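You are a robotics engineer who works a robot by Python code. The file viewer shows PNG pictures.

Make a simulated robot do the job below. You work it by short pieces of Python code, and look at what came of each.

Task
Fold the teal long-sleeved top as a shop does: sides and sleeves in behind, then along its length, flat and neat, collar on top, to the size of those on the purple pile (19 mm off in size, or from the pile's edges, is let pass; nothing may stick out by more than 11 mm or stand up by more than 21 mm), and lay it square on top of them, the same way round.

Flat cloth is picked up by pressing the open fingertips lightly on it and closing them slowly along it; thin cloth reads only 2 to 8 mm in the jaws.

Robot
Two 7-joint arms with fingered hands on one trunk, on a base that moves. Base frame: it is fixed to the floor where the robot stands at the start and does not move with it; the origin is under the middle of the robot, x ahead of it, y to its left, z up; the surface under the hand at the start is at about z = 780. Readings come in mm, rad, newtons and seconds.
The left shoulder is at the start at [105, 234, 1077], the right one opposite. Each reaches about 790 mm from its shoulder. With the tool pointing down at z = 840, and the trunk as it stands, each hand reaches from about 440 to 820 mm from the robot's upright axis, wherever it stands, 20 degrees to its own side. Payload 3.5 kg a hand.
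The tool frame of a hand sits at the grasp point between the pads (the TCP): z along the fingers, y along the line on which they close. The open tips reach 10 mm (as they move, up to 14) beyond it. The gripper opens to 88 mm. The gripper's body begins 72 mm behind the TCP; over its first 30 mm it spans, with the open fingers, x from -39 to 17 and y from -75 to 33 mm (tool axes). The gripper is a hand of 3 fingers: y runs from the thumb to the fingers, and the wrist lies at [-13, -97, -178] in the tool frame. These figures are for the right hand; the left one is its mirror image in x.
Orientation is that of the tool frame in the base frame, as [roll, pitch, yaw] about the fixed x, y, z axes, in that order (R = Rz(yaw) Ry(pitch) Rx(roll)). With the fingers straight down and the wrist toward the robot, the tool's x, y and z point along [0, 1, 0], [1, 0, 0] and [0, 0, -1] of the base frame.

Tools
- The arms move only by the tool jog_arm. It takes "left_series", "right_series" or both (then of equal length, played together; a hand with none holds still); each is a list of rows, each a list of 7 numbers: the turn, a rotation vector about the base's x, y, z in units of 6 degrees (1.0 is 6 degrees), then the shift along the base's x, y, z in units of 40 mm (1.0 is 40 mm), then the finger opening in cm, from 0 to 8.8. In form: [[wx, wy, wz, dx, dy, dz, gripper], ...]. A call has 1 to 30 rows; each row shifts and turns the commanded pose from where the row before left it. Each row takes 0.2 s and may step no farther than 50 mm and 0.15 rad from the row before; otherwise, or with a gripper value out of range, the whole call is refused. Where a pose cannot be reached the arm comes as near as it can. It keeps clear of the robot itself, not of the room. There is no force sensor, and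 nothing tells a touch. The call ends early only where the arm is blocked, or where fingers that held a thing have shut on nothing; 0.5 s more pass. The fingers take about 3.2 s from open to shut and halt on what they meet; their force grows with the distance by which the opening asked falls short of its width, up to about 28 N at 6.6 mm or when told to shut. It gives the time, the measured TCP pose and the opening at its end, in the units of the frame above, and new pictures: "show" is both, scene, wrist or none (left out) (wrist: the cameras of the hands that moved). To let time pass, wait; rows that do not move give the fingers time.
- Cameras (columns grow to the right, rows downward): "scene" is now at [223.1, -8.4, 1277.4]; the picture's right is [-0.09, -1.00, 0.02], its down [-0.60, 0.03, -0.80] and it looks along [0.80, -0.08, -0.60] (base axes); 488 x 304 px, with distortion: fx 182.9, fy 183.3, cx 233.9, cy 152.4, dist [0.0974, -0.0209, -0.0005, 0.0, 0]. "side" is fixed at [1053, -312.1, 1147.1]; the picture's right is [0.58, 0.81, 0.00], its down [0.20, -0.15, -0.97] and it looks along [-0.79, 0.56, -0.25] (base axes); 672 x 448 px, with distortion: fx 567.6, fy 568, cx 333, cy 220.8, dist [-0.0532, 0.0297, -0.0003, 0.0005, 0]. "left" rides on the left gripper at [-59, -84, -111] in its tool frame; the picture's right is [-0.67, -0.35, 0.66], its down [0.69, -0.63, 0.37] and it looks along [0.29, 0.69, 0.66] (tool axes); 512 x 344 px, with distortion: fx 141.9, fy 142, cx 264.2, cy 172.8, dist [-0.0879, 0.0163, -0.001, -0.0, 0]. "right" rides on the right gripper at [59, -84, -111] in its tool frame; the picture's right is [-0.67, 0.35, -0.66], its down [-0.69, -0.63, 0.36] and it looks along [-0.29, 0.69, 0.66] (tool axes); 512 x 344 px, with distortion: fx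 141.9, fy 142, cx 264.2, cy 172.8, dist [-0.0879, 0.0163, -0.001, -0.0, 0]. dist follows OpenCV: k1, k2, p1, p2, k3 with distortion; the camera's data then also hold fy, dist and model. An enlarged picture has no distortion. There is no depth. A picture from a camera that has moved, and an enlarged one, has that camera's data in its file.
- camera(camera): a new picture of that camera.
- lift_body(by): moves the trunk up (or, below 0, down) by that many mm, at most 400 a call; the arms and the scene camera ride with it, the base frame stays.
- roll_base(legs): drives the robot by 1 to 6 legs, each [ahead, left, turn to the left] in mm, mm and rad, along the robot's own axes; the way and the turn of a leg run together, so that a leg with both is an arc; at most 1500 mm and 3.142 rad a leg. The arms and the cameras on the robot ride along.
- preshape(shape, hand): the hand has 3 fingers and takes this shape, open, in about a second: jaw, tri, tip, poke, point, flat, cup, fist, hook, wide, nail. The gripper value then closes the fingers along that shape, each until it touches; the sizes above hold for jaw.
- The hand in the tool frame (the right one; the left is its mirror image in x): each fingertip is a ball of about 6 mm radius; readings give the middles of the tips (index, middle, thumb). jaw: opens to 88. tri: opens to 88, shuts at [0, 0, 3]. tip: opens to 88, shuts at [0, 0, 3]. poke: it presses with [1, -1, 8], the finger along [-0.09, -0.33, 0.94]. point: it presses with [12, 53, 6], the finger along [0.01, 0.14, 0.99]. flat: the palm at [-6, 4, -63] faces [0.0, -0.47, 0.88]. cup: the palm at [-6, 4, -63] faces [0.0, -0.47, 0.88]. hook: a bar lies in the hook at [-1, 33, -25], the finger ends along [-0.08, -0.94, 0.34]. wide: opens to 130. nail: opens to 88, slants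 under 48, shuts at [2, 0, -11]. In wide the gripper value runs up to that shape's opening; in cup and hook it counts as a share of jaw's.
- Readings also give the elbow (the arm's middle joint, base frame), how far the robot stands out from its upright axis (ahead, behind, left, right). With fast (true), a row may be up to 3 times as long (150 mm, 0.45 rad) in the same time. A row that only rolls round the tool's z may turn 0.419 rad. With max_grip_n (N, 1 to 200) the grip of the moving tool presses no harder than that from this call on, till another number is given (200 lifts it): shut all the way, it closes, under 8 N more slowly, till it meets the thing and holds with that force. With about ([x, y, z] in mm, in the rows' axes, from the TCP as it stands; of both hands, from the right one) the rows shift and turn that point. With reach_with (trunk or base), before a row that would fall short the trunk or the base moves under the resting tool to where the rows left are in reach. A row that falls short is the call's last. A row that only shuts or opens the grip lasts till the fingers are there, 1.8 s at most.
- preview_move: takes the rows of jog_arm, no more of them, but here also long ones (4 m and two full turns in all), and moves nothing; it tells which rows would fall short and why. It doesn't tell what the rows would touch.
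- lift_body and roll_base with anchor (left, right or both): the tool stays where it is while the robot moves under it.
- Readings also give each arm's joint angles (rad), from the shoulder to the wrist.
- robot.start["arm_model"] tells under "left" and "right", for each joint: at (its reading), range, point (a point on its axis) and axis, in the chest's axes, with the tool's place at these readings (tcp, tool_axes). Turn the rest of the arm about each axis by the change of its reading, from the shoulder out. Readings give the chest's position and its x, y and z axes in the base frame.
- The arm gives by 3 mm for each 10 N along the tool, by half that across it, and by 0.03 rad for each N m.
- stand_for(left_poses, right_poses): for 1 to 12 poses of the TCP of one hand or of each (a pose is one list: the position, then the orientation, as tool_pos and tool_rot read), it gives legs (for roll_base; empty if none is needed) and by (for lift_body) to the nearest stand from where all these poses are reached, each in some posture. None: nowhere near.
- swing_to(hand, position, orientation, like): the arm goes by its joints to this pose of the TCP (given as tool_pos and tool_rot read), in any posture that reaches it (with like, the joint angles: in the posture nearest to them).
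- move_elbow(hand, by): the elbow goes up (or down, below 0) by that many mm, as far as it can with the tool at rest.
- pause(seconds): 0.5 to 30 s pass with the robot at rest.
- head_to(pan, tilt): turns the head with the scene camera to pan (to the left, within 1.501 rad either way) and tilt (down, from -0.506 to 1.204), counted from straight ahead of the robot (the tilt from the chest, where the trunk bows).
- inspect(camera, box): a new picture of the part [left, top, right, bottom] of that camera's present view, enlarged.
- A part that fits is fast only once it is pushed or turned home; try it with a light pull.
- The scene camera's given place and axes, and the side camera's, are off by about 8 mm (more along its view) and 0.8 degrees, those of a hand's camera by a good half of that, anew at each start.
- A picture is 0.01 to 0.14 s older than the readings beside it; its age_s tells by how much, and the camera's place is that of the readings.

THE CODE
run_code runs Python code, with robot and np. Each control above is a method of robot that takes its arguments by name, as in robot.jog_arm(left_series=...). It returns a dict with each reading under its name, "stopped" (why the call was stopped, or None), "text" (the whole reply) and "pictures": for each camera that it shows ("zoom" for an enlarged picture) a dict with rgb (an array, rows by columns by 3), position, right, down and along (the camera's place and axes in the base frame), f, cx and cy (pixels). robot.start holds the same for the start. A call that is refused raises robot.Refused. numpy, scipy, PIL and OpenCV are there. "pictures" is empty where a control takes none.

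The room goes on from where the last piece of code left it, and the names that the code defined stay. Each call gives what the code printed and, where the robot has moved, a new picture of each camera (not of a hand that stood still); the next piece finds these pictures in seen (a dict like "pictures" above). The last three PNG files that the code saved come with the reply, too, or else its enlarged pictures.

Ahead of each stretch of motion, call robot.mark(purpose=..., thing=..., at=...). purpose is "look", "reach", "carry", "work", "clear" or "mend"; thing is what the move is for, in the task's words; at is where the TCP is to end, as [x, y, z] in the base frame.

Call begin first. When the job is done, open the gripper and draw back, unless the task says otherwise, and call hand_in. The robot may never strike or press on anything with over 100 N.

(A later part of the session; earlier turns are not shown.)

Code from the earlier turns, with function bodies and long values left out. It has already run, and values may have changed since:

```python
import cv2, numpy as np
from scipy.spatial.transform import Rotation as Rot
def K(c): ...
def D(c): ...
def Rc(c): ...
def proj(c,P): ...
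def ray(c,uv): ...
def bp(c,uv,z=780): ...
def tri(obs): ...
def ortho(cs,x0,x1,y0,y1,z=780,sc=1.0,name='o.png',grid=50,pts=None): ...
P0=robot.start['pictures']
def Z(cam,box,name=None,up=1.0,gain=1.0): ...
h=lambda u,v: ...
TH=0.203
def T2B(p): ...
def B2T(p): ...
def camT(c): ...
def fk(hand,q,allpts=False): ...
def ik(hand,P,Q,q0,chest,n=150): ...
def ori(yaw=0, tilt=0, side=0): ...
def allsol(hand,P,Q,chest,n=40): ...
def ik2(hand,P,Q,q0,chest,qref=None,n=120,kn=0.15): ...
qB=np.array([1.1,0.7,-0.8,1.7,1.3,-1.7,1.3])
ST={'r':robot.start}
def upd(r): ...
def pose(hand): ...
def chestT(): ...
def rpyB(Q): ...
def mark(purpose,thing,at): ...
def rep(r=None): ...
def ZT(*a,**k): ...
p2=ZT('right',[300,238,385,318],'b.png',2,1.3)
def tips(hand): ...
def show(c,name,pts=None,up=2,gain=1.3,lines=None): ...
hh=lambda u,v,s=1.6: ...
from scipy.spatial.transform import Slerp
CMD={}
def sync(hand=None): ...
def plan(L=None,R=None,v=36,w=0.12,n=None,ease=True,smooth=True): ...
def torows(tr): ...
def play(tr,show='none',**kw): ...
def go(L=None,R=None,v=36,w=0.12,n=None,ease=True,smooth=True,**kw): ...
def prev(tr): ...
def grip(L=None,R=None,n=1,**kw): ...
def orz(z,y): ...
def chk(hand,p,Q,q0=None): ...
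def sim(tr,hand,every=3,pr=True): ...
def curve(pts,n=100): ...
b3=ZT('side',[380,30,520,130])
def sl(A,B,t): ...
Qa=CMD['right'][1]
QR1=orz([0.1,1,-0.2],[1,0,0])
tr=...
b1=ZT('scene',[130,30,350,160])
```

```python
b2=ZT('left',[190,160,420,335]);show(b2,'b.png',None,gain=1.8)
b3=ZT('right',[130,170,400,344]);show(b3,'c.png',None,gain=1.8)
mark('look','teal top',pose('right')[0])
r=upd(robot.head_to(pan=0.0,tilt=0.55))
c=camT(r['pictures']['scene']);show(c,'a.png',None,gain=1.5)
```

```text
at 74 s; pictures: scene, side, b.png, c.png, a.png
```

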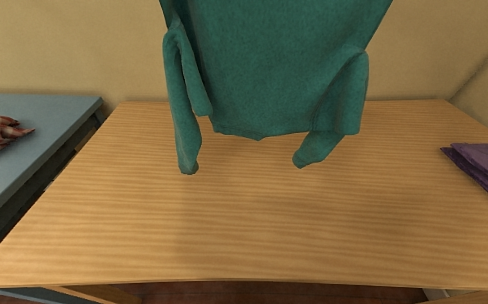

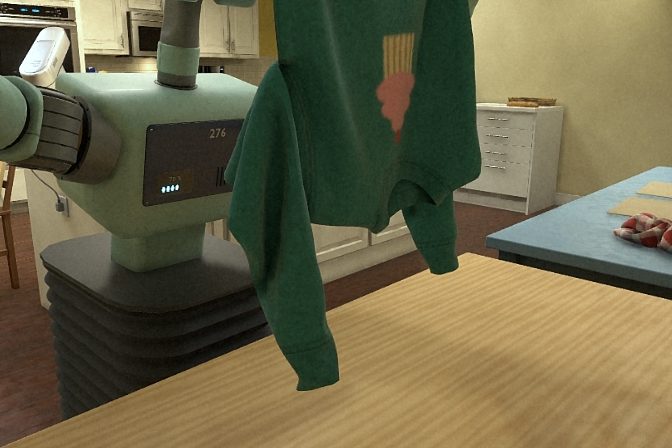

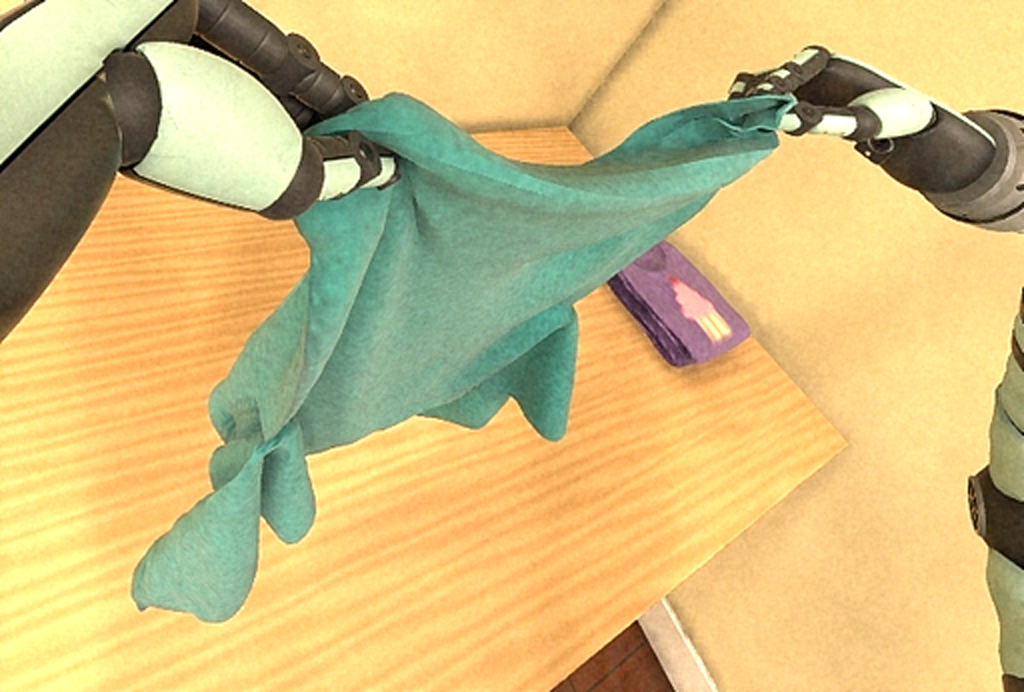

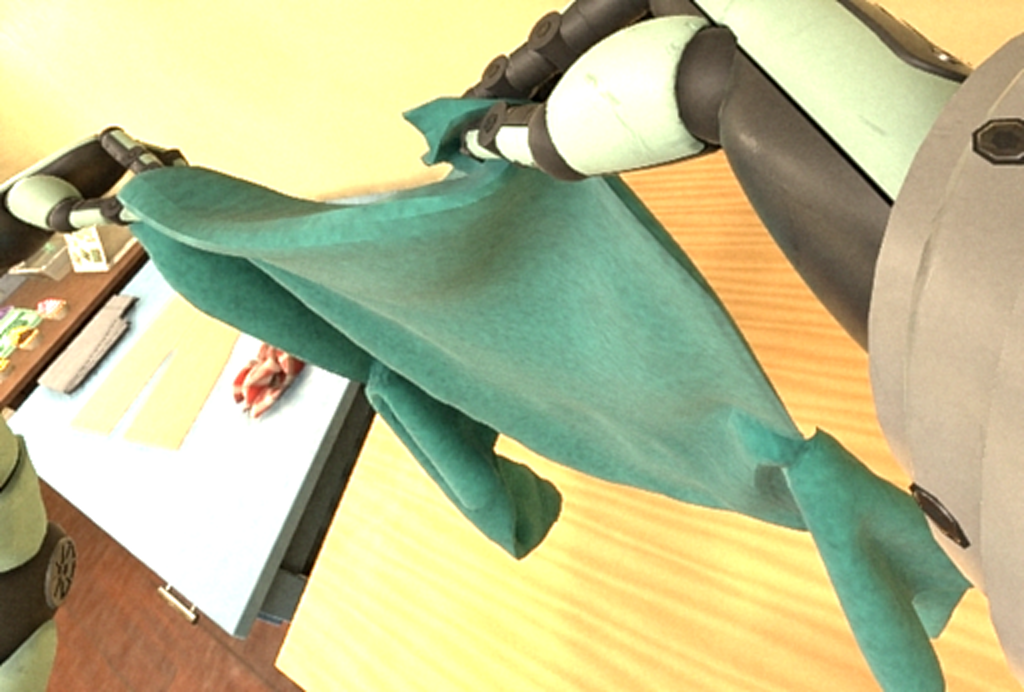

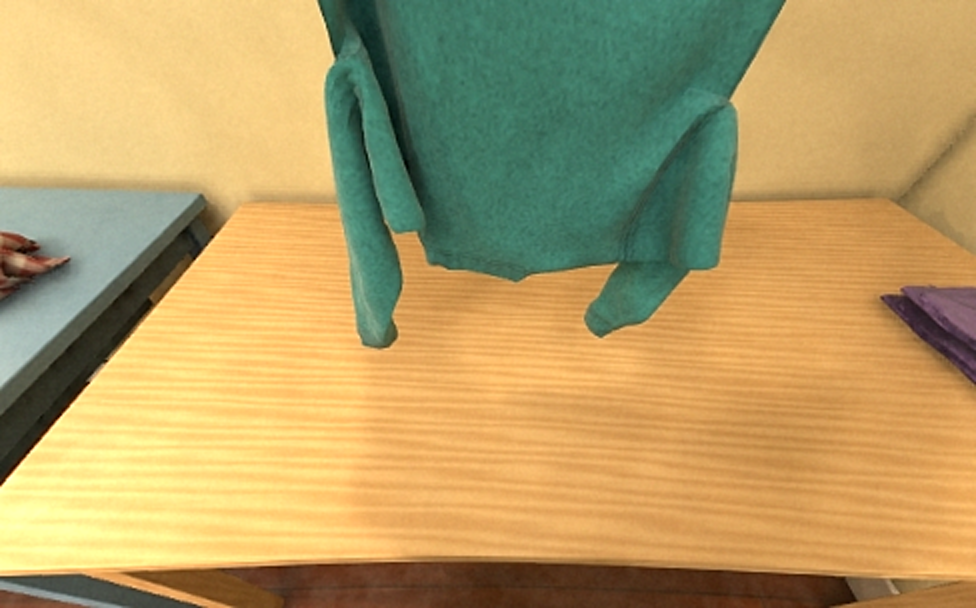

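```python
sd=camT(robot.camera(camera='side')['pictures']['side'])
print('collar back',tri([(c,h(519,281)),(sd,(432,232))]),tri([(c,h(519,281)),(sd,(380,232))]))
print('R cuff',tri([(c,h(598,335)),(sd,(318,387))]))
print('L cuff',tri([(c,h(378,347)),(sd,(445,272))]))
print('R armpit',tri([(c,h(730,100)),(sd,(279,63))]))
pl=ZT('left',[318,215,380,268]);show(pl,'a.png',None,gain=1.5)
ortho(pl,480,900,-1020,-620,z=820,sc=2,name='b.png')
ortho(p2,480,900,-1020,-620,z=820,sc=2,name='c.png')
```

```text
collar back (array([641.65, -51.6 , 971.75]), [30.76189130828347, 30.761891308283616]) (array([604.  , -59.89, 979.47]), [7.744596716150877, 7.744596716150692])
R cuff (array([ 624.74, -182.62,  857.41]), [10.453849528130414, 10.453849528130403])
L cuff (array([581.2 , 117.78, 882.17]), [6.426144837623647, 6.426144837623477])
R armpit (array([ 636.69, -225.43, 1152.42]), [5.172416822233124, 5.172416822232872])
at 74 s; pictures: a.png, b.png, c.png
```

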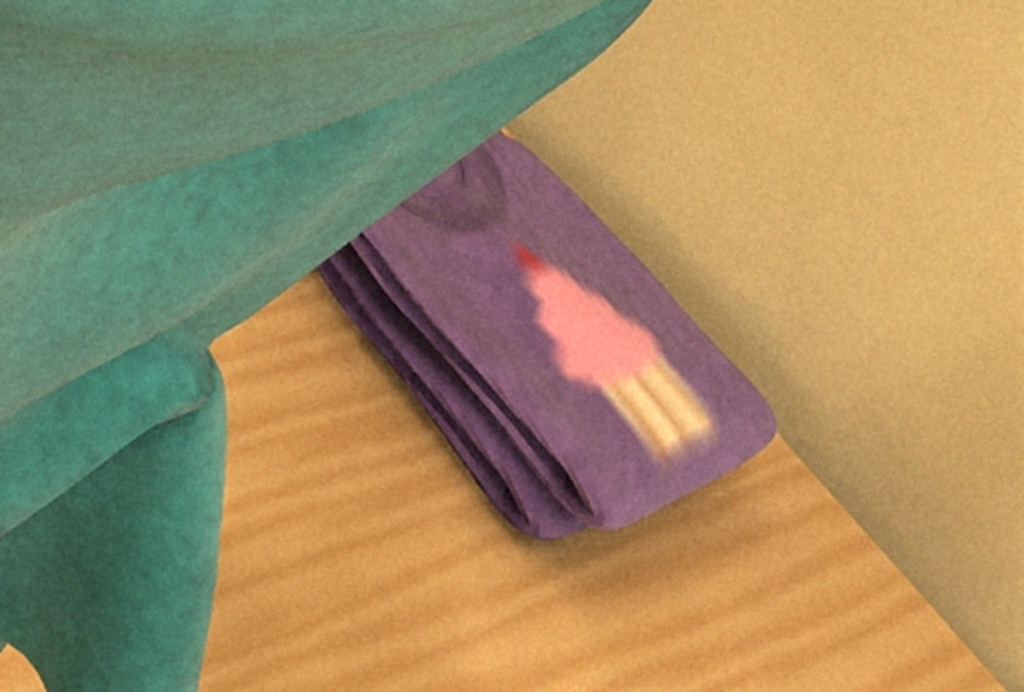

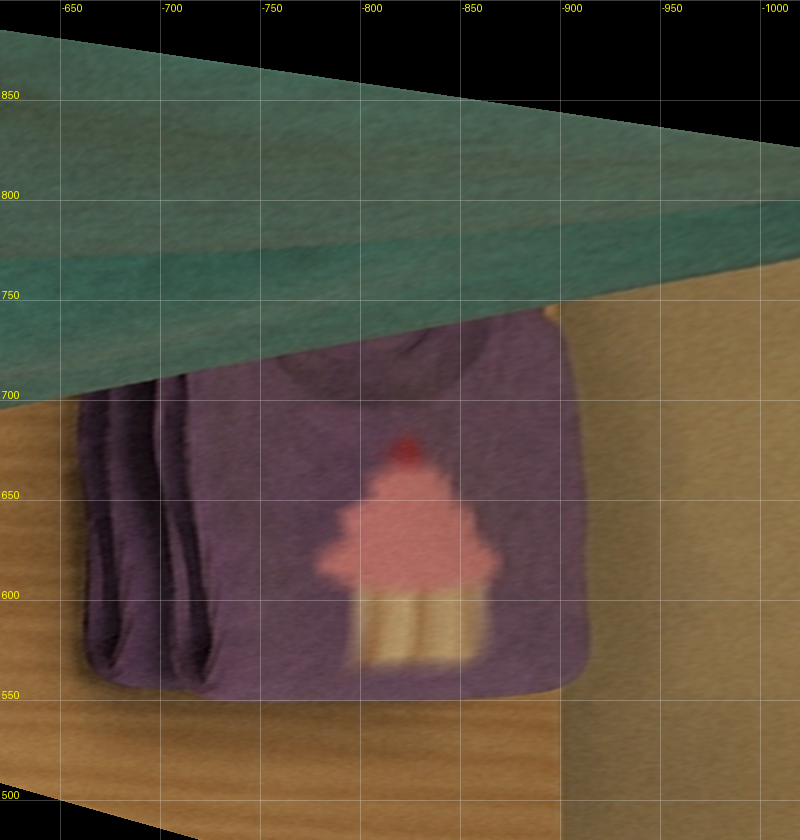

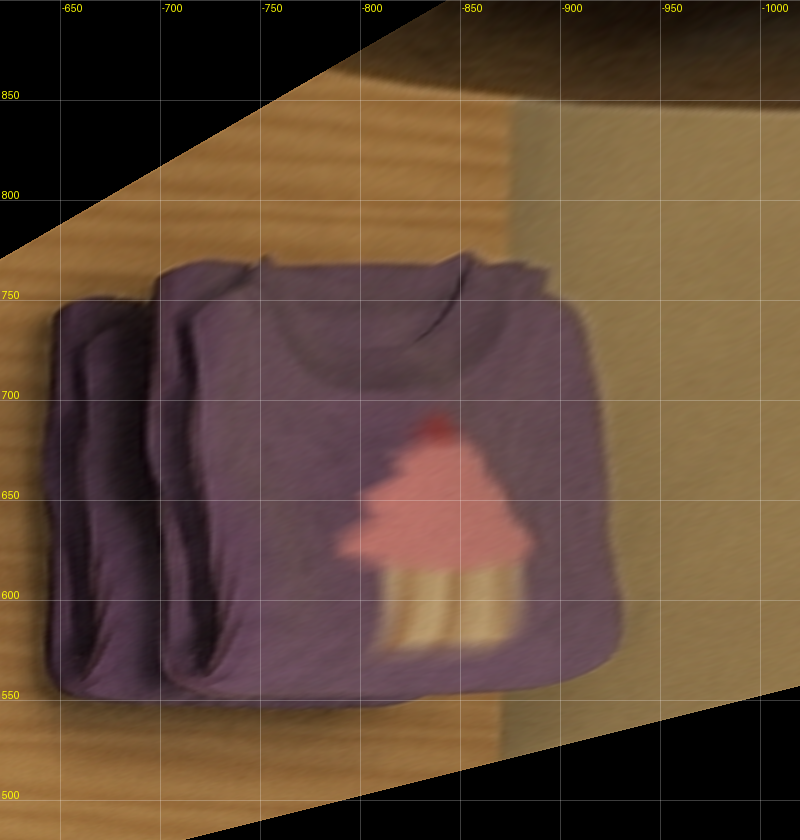

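```python
s0=camT(P0['side'])
def boxpts(cx,cy,th,xf,xb,hw,z):
    R2=np.array([[np.cos(th),-np.sin(th)],[np.sin(th),np.cos(th)]])
    c_=np.array([[xf,hw],[xf,-hw],[xb,-hw],[xb,hw],[xf,hw]])@R2.T+[cx,cy]
    return np.c_[c_,np.full(5,z)]
# neck of the chest column: front vertical edges seen in both stands
for nm,u0,u1 in (('neck front right',(128,262),(143,271)),('neck front left',(186,252),(203,258)),('plate front right',(112,302),(135,314)),('plate front left',(250,274),(274,281))):
    c0=dict(s0);c1=dict(sd)
    Rz=Rot.from_euler('z',TH).as_matrix()
    for k in ('position','right','down','along'): c0[k]=Rz@c0[k]
    c1['position']=c1['position']-np.array([58.8,-6.5,0])
    print(nm,tri([(c0,u0),(c1,u1)]))
for z in (780,800,820,850,900):
    print(z,bp(sd,[(135,314),(274,281),(60,240)],z).round().tolist())
```

```text
neck front right (array([  5.95, -38.87, 805.12]), [0.06297350063171178, 0.06297350063165949])
neck front left (array([ 53.13,  58.53, 818.11]), [1.1822226885821505, 1.182222688582053])
plate front right (array([ 55.94, -86.99, 752.33]), [0.31615343113947614, 0.3161534311394622])
plate front left (array([161.39, 137.02, 784.15]), [6.006440435308062, 6.006440435308124])
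780 [[175.0, -124.0, 780.0], [225.0, 126.0, 780.0], [-337.0, -35.0, 780.0]]
800 [[218.0, -145.0, 800.0], [265.0, 91.0, 800.0], [-266.0, -61.0, 800.0]]
820 [[262.0, -167.0, 820.0], [306.0, 56.0, 820.0], [-195.0, -87.0, 820.0]]
850 [[327.0, -199.0, 850.0], [367.0, 4.0, 850.0], [-88.0, -127.0, 850.0]]
900 [[435.0, -253.0, 900.0], [468.0, -84.0, 900.0], [90.0, -193.0, 900.0]]
at 74 s; pictures: none, as the robot has not moved
```

```python
cp,ca=chestT();ch2=(cp+[70,0,0],ca)
def chk2(hand,p,Q,q0,ch=None,pr=True):
    q,ep,er,m,el=ik2(hand,p,Q,q0,ch or ch2,q0,n=70)
    if pr: print(hand,np.round(p),'ep %.0f er %.2f m %.2f'%(ep,er,m),q.round(2),el.round())
    return q,ep,er,m,el
qr=np.array(ST['r']['right_joint angles']);ql=np.array(ST['r']['left_joint angles'])
chk2('right',[480,-140,1300],CMD['right'][1],qr);chk2('left',[480,130,1300],CMD['left'][1],ql)
for z,y in (([0.6,0.7,-0.38],[0.25,-0.6,-0.75]),([0.45,0.8,-0.4],[0.6,-0.55,-0.55]),([0.3,0.8,-0.5],[1,0,-0.45])):
    chk2('right',[870,-140,810],orz(z,y),qB)
for z,y in (([0.3,-0.72,-0.62],[1,0,-0.45]),([0.1,-0.72,-0.68],[1,0,-0.3])):
    chk2('left',[870,130,810],orz(z,y),qB)
print('near / far pinches')
for x in (400,440,480,820,860,890):
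    for y in (-170,0,170):
        row=[]
        for yaw in (-45,0,30,60,90,120):
            q,ep,er,m,el=chk2('right',[x,y,785],ori(yaw),qB,pr=False);row.append('%3.0f m%.1f e%4.0f'%(ep+er*100,m,el[2]))
        print(x,y,row)
```

```text
right [ 480 -140 1300] ep 0 er 0.00 m 0.17 [ 1.85  2.01 -0.63  2.34  2.27 -0.69  2.04] [ 231. -523. 1188.]
left [ 480  130 1300] ep 0 er 0.00 m 0.39 [ 1.56  1.47 -0.01  2.13  2.39 -1.56  2.26] [ 375.  484. 1152.]
right [ 870 -140  810] ep 0 er 0.00 m 0.25 [ 1.07  0.47 -0.42  1.21  0.94 -1.3   2.75] [ 471. -318.  900.]
right [ 870 -140  810] ep 0 er 0.00 m 0.63 [ 1.11  0.66 -0.72  1.22  1.01 -0.9   2.37] [ 472. -361.  927.]
right [ 870 -140  810] ep 0 er 0.00 m 1.10 [ 1.1   0.7  -0.76  1.17  1.06 -0.61  1.72] [ 469. -371.  930.]
left [870 130 810] ep 0 er 0.00 m 1.10 [ 1.12  0.69 -0.77  1.2   0.96 -0.71  1.73] [472. 354. 935.]
left [870 130 810] ep 0 er 0.00 m 0.97 [ 1.2   0.68 -0.76  1.01  1.48 -0.74  1.07] [486. 343. 951.]
near / far pinches
400 -170 ['119 m0.0 e1209', '161 m0.0 e 833', '197 m0.0 e 938', '115 m0.0 e 953', ' 31 m0.0 e 953', '  0 m0.1 e 943']
400 0 [' 67 m0.0 e1234', ' 60 m0.0 e1132', '  7 m0.0 e 849', ' 11 m0.0 e 833', '  0 m0.1 e 857', '  0 m0.3 e 877']
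400 170 [' 53 m0.0 e1207', '  9 m0.0 e1114', '  0 m0.3 e 903', '  0 m0.5 e 884', '  0 m0.5 e 889', '  0 m0.5 e 906']
440 -170 [' 94 m0.0 e1193', '112 m0.0 e 848', '115 m0.0 e 897', ' 49 m0.0 e 940', '  0 m0.1 e 955', '  0 m0.2 e 945']
440 0 [' 22 m0.0 e1236', ' 34 m0.0 e1061', '  0 m0.1 e 850', '  0 m0.1 e 852', '  0 m0.2 e 873', '  0 m0.4 e 889']
440 170 [' 30 m0.0 e1185', '  0 m0.0 e1012', '  0 m0.4 e 903', '  0 m0.5 e 890', '  0 m0.6 e 898', '  0 m0.5 e 915']
480 -170 [' 85 m0.0 e1172', ' 61 m0.0 e 866', ' 51 m0.0 e 903', '  0 m0.0 e 944', '  0 m0.2 e 954', '  0 m0.4 e 943']
480 0 ['  0 m0.0 e1238', '  2 m0.0 e 967', '  0 m0.1 e 860', '  0 m0.2 e 869', '  0 m0.3 e 887', '  0 m0.5 e 900']
480 170 ['  5 m0.0 e1159', '  0 m0.2 e 947', '  0 m0.4 e 906', '  0 m0.5 e 898', '  0 m0.6 e 907', '  0 m0.5 e 925']
820 -170 ['  0 m0.9 e 960', '  0 m1.1 e 950', '  0 m1.1 e 958', '  0 m0.8 e 975', ' 21 m0.2 e1034', ' 63 m0.3 e1044']
820 0 [' 13 m0.2 e1029', '  0 m0.6 e 967', '  0 m0.7 e 967', '  0 m0.5 e 991', ' 37 m0.0 e1009', ' 82 m0.1 e1004']
820 170 ['109 m0.2 e1032', ' 54 m0.2 e1024', ' 47 m0.2 e1019', ' 70 m0.2 e1021', '103 m0.1 e 992', '142 m0.3 e1027']
860 -170 ['  0 m0.6 e 986', '  0 m1.0 e 966', '  0 m0.8 e 976', ' 11 m0.4 e1020', ' 60 m0.1 e1004', ' 99 m0.1 e1005']
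860 0 [' 49 m0.3 e1031', '  0 m0.4 e1004', '  0 m0.3 e1007', ' 34 m0.1 e1002', ' 75 m0.3 e1024', '117 m0.0 e1018']
860 170 ['146 m0.2 e1040', ' 85 m0.2 e1021', ' 87 m0.3 e1010', '111 m0.2 e1016', '142 m0.0 e 997', '178 m0.2 e1036']
890 -170 [' 15 m0.2 e1029', '  0 m0.6 e 985', '  0 m0.3 e1008', ' 43 m0.3 e1029', ' 87 m0.0 e1014', '127 m0.1 e1012']
890 0 [' 76 m0.2 e1034', ' 27 m0.3 e1024', ' 34 m0.2 e1023', ' 65 m0.0 e1004', '106 m0.3 e1034', '144 m0.0 e1019']
890 170 ['168 m0.2 e1041', '109 m0.2 e1019', '117 m0.2 e1006', '141 m0.2 e1012', '168 m0.0 e 999', '203 m0.2 e1036']
at 74 s; pictures: none, as the robot has not moved
```

```python
tr=plan(L=[([500,112,1375],None),([425,127,1340],None)],R=[([500,-148,1375],None),([425,-137,1340],orz([0.1,1,-0.2],[1,0,0]))],v=16)
sim(tr,'right',4);sim(tr,'left',4);prev(tr)
```

```text
4 [ 552. -155. 1386.] ep0 m0.70 [ 1.88  1.41 -0.56  1.69  2.16 -1.16  1.96] [ 328. -471. 1187.]
8 [ 495. -147. 1374.] ep0 m0.61 [ 1.85  1.55 -0.51  1.9   2.17 -1.11  2.1 ] [ 292. -493. 1188.]
12 [ 441. -139. 1350.] ep0 m0.40 [ 1.79  1.72 -0.44  2.11  2.2  -1.01  2.19] [ 245. -512. 1187.]
14 [ 425. -137. 1340.] ep0 m0.34 [ 1.76  1.78 -0.41  2.18  2.21 -0.96  2.21] [ 226. -516. 1187.]
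4 [ 552.  101. 1386.] ep0 m0.63 [ 2.02  1.13 -0.48  1.48  2.23 -1.65  1.97] [ 381.  395. 1208.]
8 [ 495.  113. 1374.] ep0 m0.55 [ 1.97  1.27 -0.43  1.7   2.31 -1.64  2.09] [ 353.  429. 1202.]
12 [ 441.  124. 1350.] ep0 m0.47 [ 1.87  1.43 -0.32  1.91  2.4  -1.58  2.18] [ 317.  463. 1191.]
14 [ 425.  127. 1340.] ep0 m0.44 [ 1.82  1.48 -0.28  1.97  2.42 -1.55  2.19] [ 304.  472. 1186.]
14 rows: every row is in reach
left fingertips at the last pose, as now bent (base frame): [[394.0, 204.0, 1345.0], [390.0, 210.0, 1332.0], [382.0, 204.0, 1341.0]]
right fingertips at the last pose, as now bent (base frame): [[444.0, -44.0, 1345.0], [442.0, -46.0, 1329.0], [437.0, -46.0, 1338.0]]
at 74 s; pictures: scene, side
```

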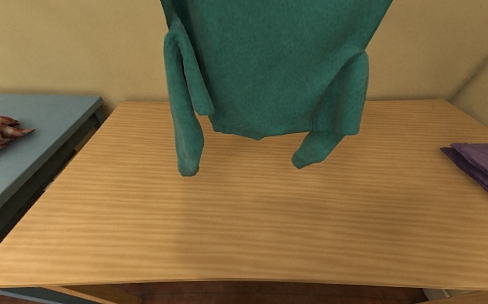

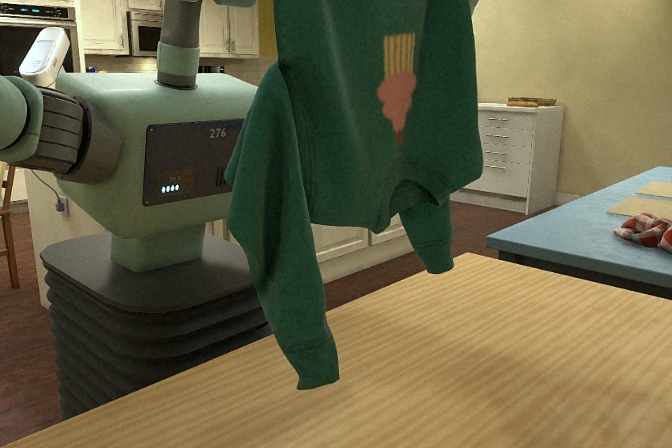

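```python
mark('work','teal top',[890,-138,812])
tr=plan(L=[([500,112,1378],None),([425,127,1335],None),([440,128,1280],None),([485,128,1215],None)],
        R=[([500,-148,1378],None),([425,-137,1335],None),([440,-138,1280],None),([485,-138,1215],orz([0.25,1,-0.2],[1,0,-0.1]))],v=15)
play(tr);rep()
```

```text
left at [ 484.3  127.8 1216.8] err [-0.7 -0.2  1.8] 0.004 w 0.0 t 80.2
right at [ 485.1 -136.9 1215.1] err [0.1 1.1 0.1] 0.01 w 0.0 t 80.2
t 80.2 stopped None
left [ 484.3  127.8 1216.8] y [ 1. -0. -0.] z [-0.   -0.89 -0.45] w 0.0 q [ 1.23  1.5  -0.08  2.2   2.13 -1.2   1.97] el [ 290.  501. 1113.]
right [ 485.1 -136.9 1215.1] y [ 0.97 -0.25 -0.06] z [ 0.23  0.95 -0.18] w 0.0 q [ 1.44  1.91 -0.51  2.45  1.56 -0.62  2.57] el [ 196. -522. 1181.]
at 80 s; pictures: scene, right, left, side
```

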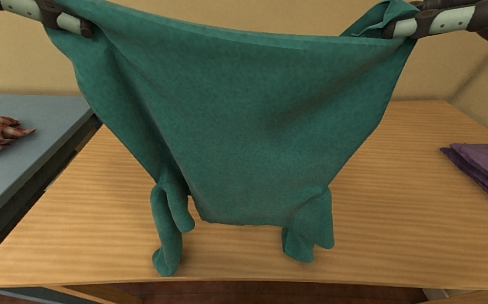

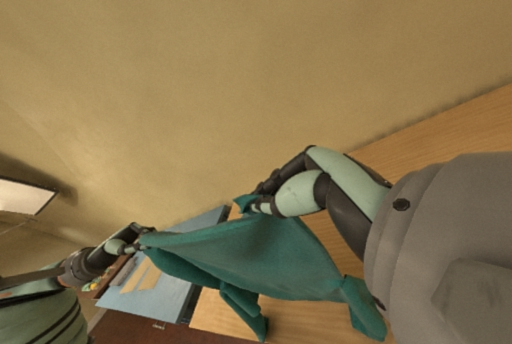

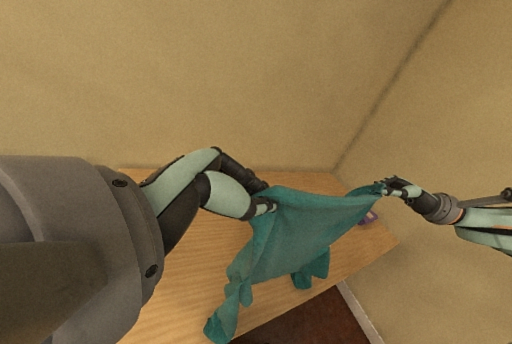

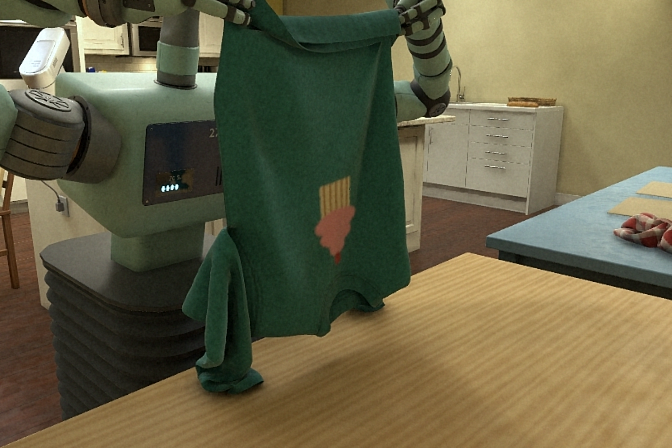

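```python
tr=plan(L=[([520,128,1170],None),([610,129,1080],orz([0.12,-0.85,-0.5],[1,0,-0.2]))],
        R=[([520,-138,1170],None),([610,-139,1080],orz([0.4,0.9,-0.2],[0.8,-0.4,-0.35]))],v=16)
play(tr)
r=upd(robot.roll_base(legs=[[65,0,0]]));sync();rep();print(B2T(list(r['robot x, y, heading'][:2])+[0]),r['robot x, y, heading'])
```

```text
left at [ 608.8  128.1 1081.4] err [-1.2 -0.9  1.4] 0.001 w 0.0 t 85.6
right at [ 609.4 -137.8 1079.3] err [-0.6  1.2 -0.7] 0.005 w 0.0 t 85.6
t 87.3 stopped None
left [ 673.7  128.6 1082. ] y [ 0.98  0.19 -0.09] z [ 0.12 -0.86 -0.5 ] w 0.0 q [ 1.12  1.25 -0.37  2.09  1.62 -1.17  2.02] el [ 400.  476. 1042.]
right [ 674.1 -137.8 1079.9] y [ 0.82 -0.44 -0.36] z [ 0.4  0.9 -0.2] w 0.0 q [ 1.31  1.47 -0.76  2.29  1.15 -0.96  2.99] el [ 376. -503. 1101.]
[126.45  -5.71   0.  ] [125.0, 19.9, 0.201]
at 87 s; pictures: scene, right, left, side
```

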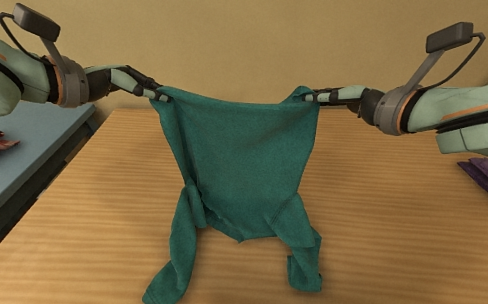

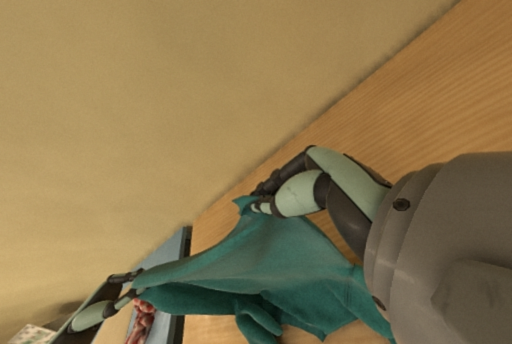

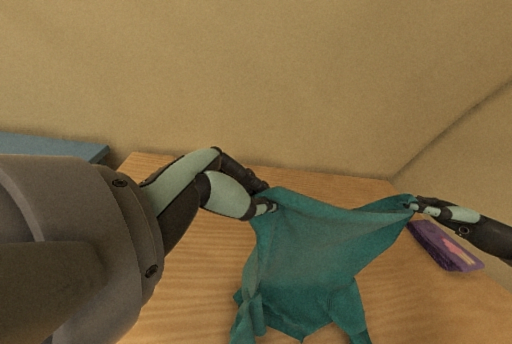

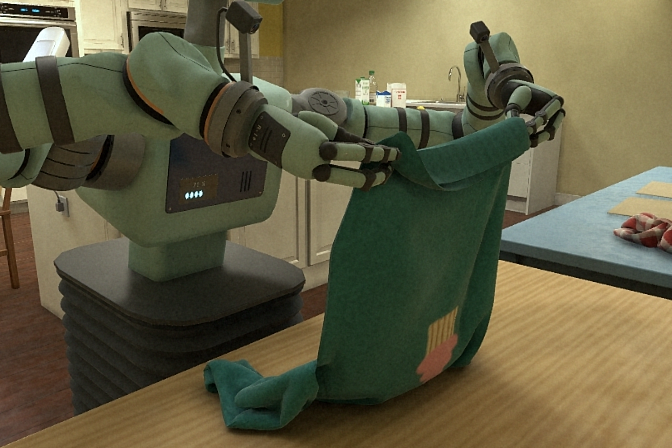

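```python
c=camT(seen['scene'])
cz=ZT('scene',[120,160,360,304])
ortho([c,cz],340,800,-330,330,z=785,sc=1.5,name='a.png')
sz=ZT('side',[190,290,500,448]);show(sz,'b.png',None,up=1.6,gain=2.0)
sz=ZT('side',[330,90,580,230]);show(sz,'c.png',None,up=1.6,gain=2.0)
```

```text
at 88 s; pictures: a.png, b.png, c.png
```

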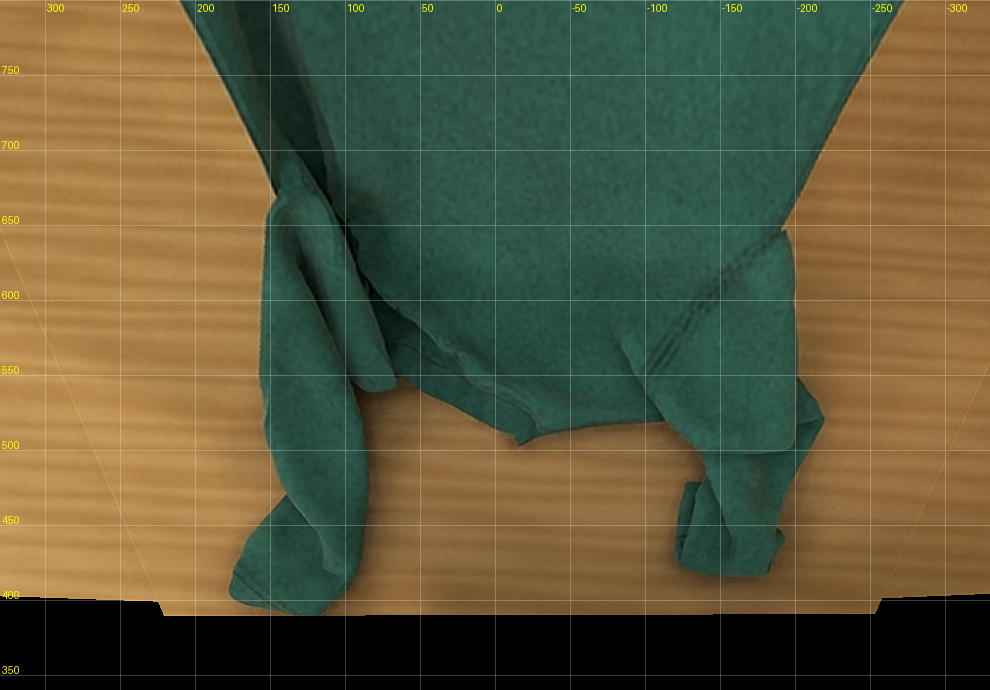

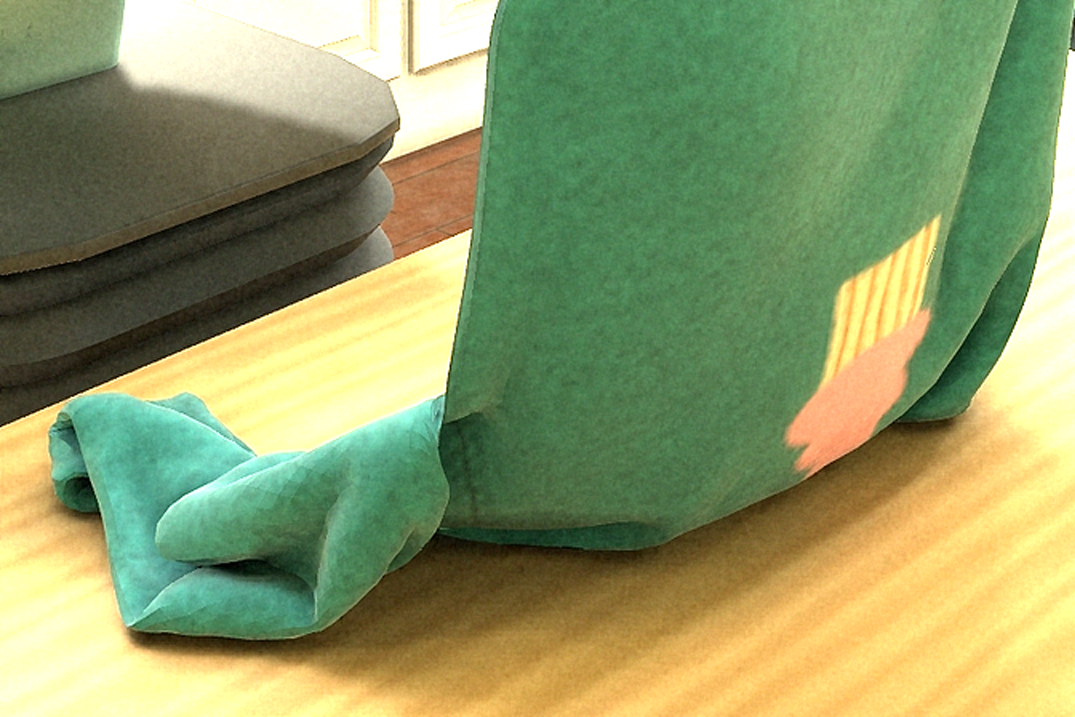

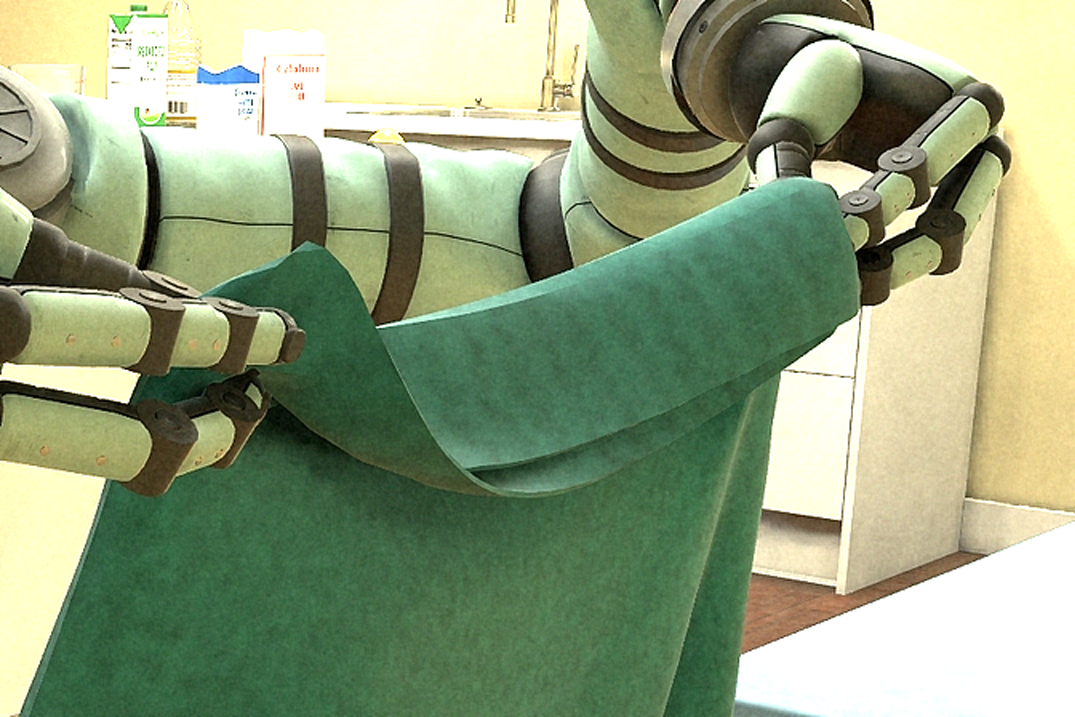

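```python
QLf=orz([0.35,-0.75,-0.55],[1,0,-0.5]);QRf=orz([0.5,0.78,-0.36],[0.65,-0.55,-0.42])
tr=plan(L=[([790,129,965],sl(CMD['left'][1],QLf,0.5)),([880,129,880],QLf),([935,129,845],None)],
        R=[([790,-139,965],sl(CMD['right'][1],QRf,0.5)),([880,-139,880],QRf),([935,-139,845],None)],v=18)
sim(tr,'right',4);sim(tr,'left',4);prev(tr)
```

```text
4 [ 713. -138. 1041.] ep0 m0.12 [ 1.17  1.27 -0.68  2.15  1.09 -1.03  2.88] [ 405. -487. 1046.]
8 [ 761. -139.  993.] ep0 m0.26 [ 1.1   1.09 -0.66  1.95  1.03 -1.05  2.74] [ 427. -459.  998.]
12 [ 811. -139.  944.] ep0 m0.39 [ 1.1   0.92 -0.67  1.72  0.97 -1.01  2.62] [ 446. -426.  967.]
16 [ 861. -139.  896.] ep0 m0.51 [ 1.14  0.77 -0.7   1.43  0.92 -0.94  2.49] [ 467. -386.  951.]
20 [ 917. -139.  855.] ep0 m0.77 [ 1.25  0.61 -0.75  1.    0.97 -0.74  2.23] [ 493. -333.  956.]
22 [ 935. -139.  845.] ep0 m0.77 [ 1.31  0.54 -0.77  0.81  1.04 -0.64  2.08] [ 503. -310.  963.]
4 [ 712.  129. 1042.] ep0 m0.53 [ 1.1   1.14 -0.44  1.98  1.48 -1.14  1.99] [ 416.  459. 1014.]
8 [761. 129. 993.] ep0 m0.69 [ 1.09  1.01 -0.51  1.82  1.32 -1.1   1.95] [433. 435. 985.]
12 [811. 129. 944.] ep0 m0.90 [ 1.1   0.88 -0.56  1.62  1.18 -1.04  1.91] [450. 404. 963.]
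16 [861. 129. 896.] ep0 m1.13 [ 1.14  0.73 -0.61  1.36  1.05 -0.95  1.88] [468. 365. 949.]
20 [917. 129. 855.] ep0 m0.88 [ 1.27  0.57 -0.65  0.92  1.08 -0.74  1.61] [496. 312. 957.]
22 [935. 129. 845.] ep0 m0.66 [ 1.33  0.5  -0.66  0.7   1.18 -0.66  1.42] [507. 285. 968.]
22 rows: every row is in reach
left fingertips at the last pose, as now bent (base frame): [[897.0, 312.0, 847.0], [887.0, 316.0, 836.0], [885.0, 306.0, 846.0]]
right fingertips at the last pose, as now bent (base frame): [[950.0, 55.0, 848.0], [939.0, 54.0, 836.0], [940.0, 58.0, 845.0]]
at 88 s; pictures: scene, side
```

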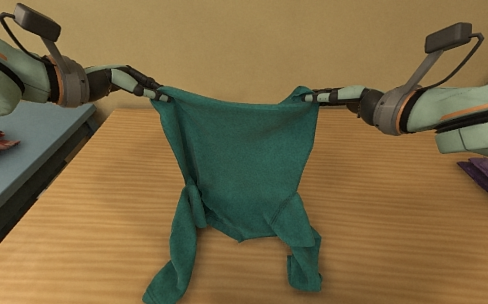

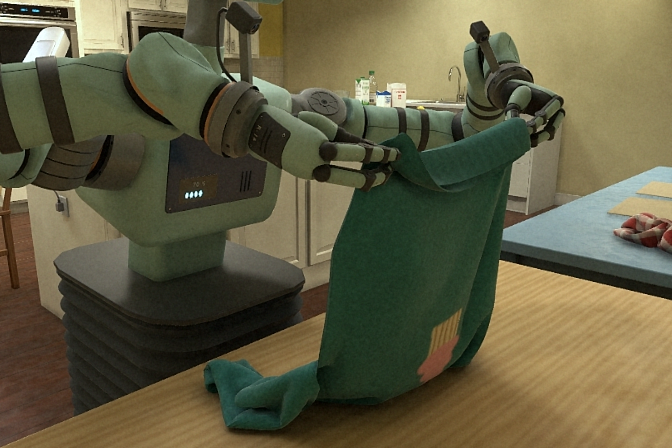

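```python
play(tr);rep()
cz=ZT('scene',[120,110,360,300])
ortho([camT(seen['scene']),cz],380,1080,-330,330,z=785,sc=1.2,name='a.png')
b2=ZT('left',[190,130,470,330]);show(b2,'b.png',None,gain=1.8)
b3=ZT('right',[60,110,360,344]);show(b3,'c.png',None,gain=1.8)
```

```text
left at [935.5 128.7 844.7] err [ 0.5 -0.3 -0.3] 0.005 w 0.0 t 93.8
right at [ 935.2 -138.6  843.9] err [ 0.2  0.4 -1.1] 0.007 w 0.0 t 93.8
t 93.8 stopped None
left [935.5 128.7 844.7] y [ 0.84  0.52 -0.16] z [ 0.35 -0.75 -0.56] w 0.0 q [ 1.32  0.52 -0.65  0.76  1.14 -0.68  1.48] el [503. 292. 966.]
right [ 935.2 -138.6  843.9] y [ 0.66 -0.62 -0.42] z [ 0.51  0.78 -0.36] w 0.0 q [ 1.38  0.63 -1.03  0.87  1.09 -0.55  2.24] el [ 505. -324.  985.]
at 95 s; pictures: scene, right, left, side, a.png, b.png, c.png
```

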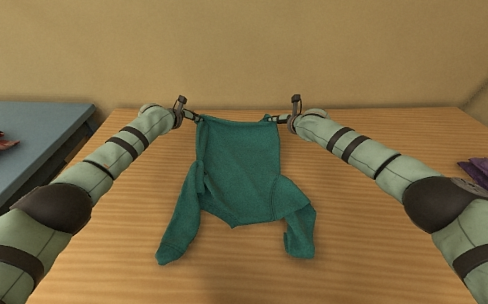

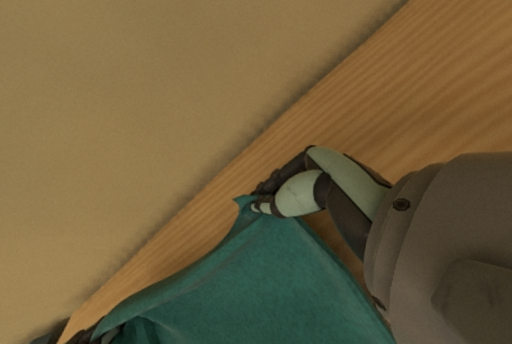

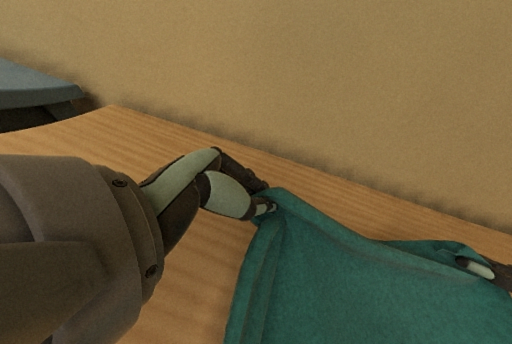

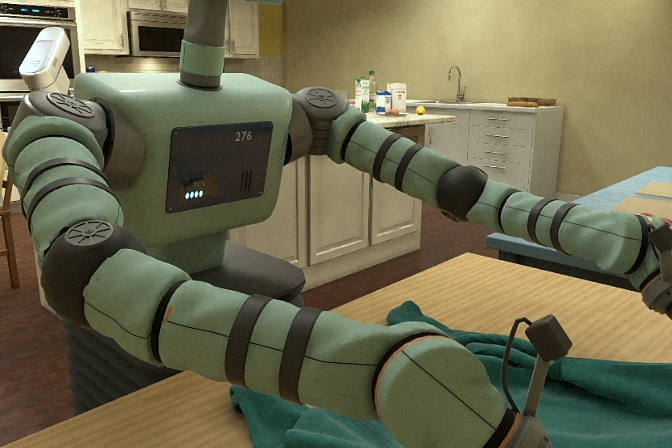

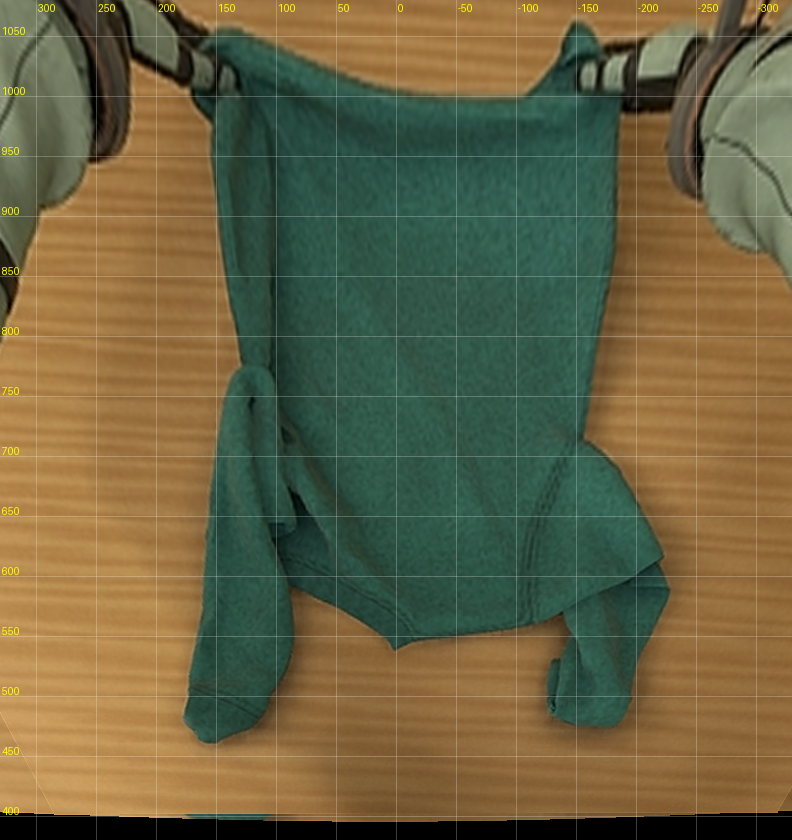

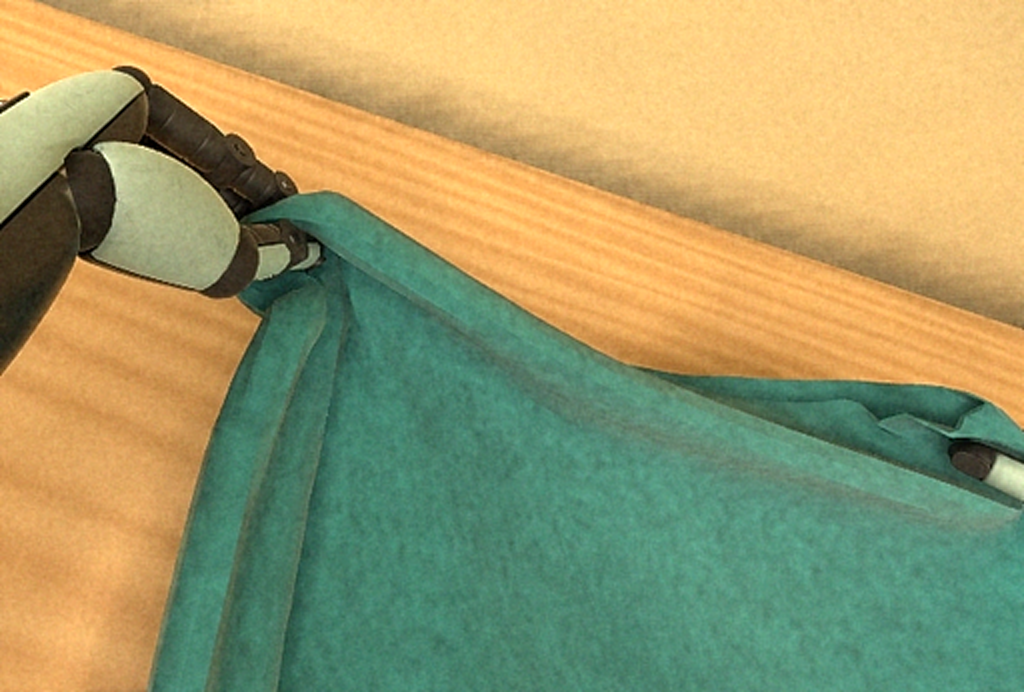

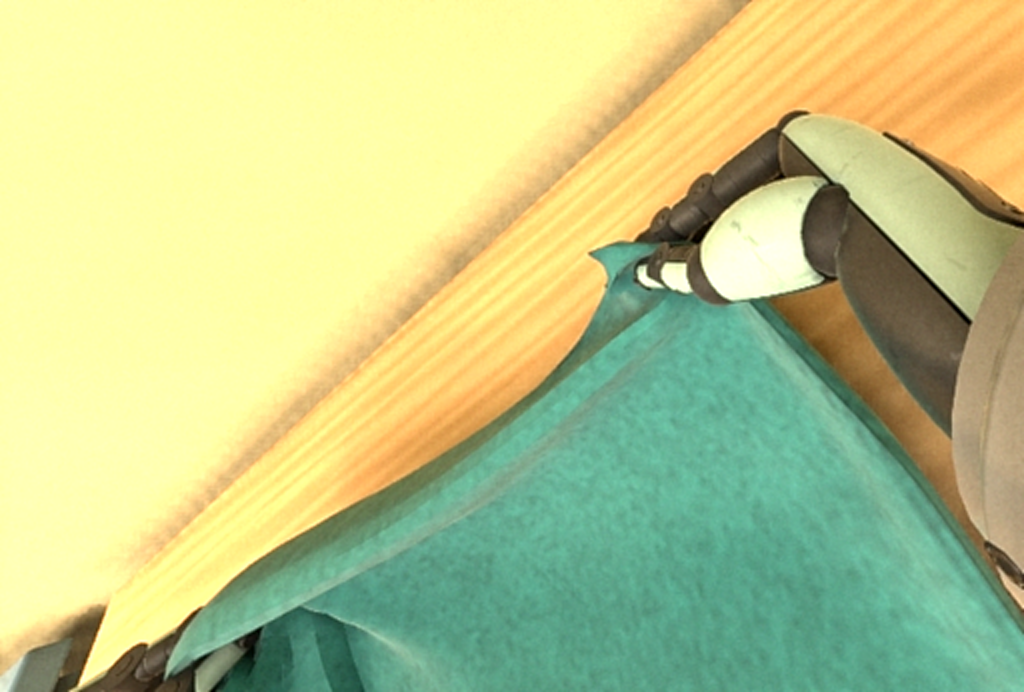

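```python
mark('work','teal top',[882,-140,807])
go(L=[([918,131,823],None),([882,133,804],None)],R=[([918,-140,823],None),([882,-141,807],None)],v=10)
b2=ZT('left',[190,130,470,330]);show(b2,'b.png',None,gain=1.8)
b3=ZT('right',[60,110,360,344]);show(b3,'c.png',None,gain=1.8)
cz=ZT('scene',[170,100,310,190]);show(cz,'a.png',None,gain=1.8)
```

```text
left at [881.5 133.2 804.1] err [-0.5  0.2  0.1] 0.004 w 0.0 t 97.5
right at [ 882.6 -140.7  807. ] err [0.6 0.3 0. ] 0.005 w 0.0 t 97.5
at 97 s; pictures: scene, right, left, side, b.png, c.png, a.png
```

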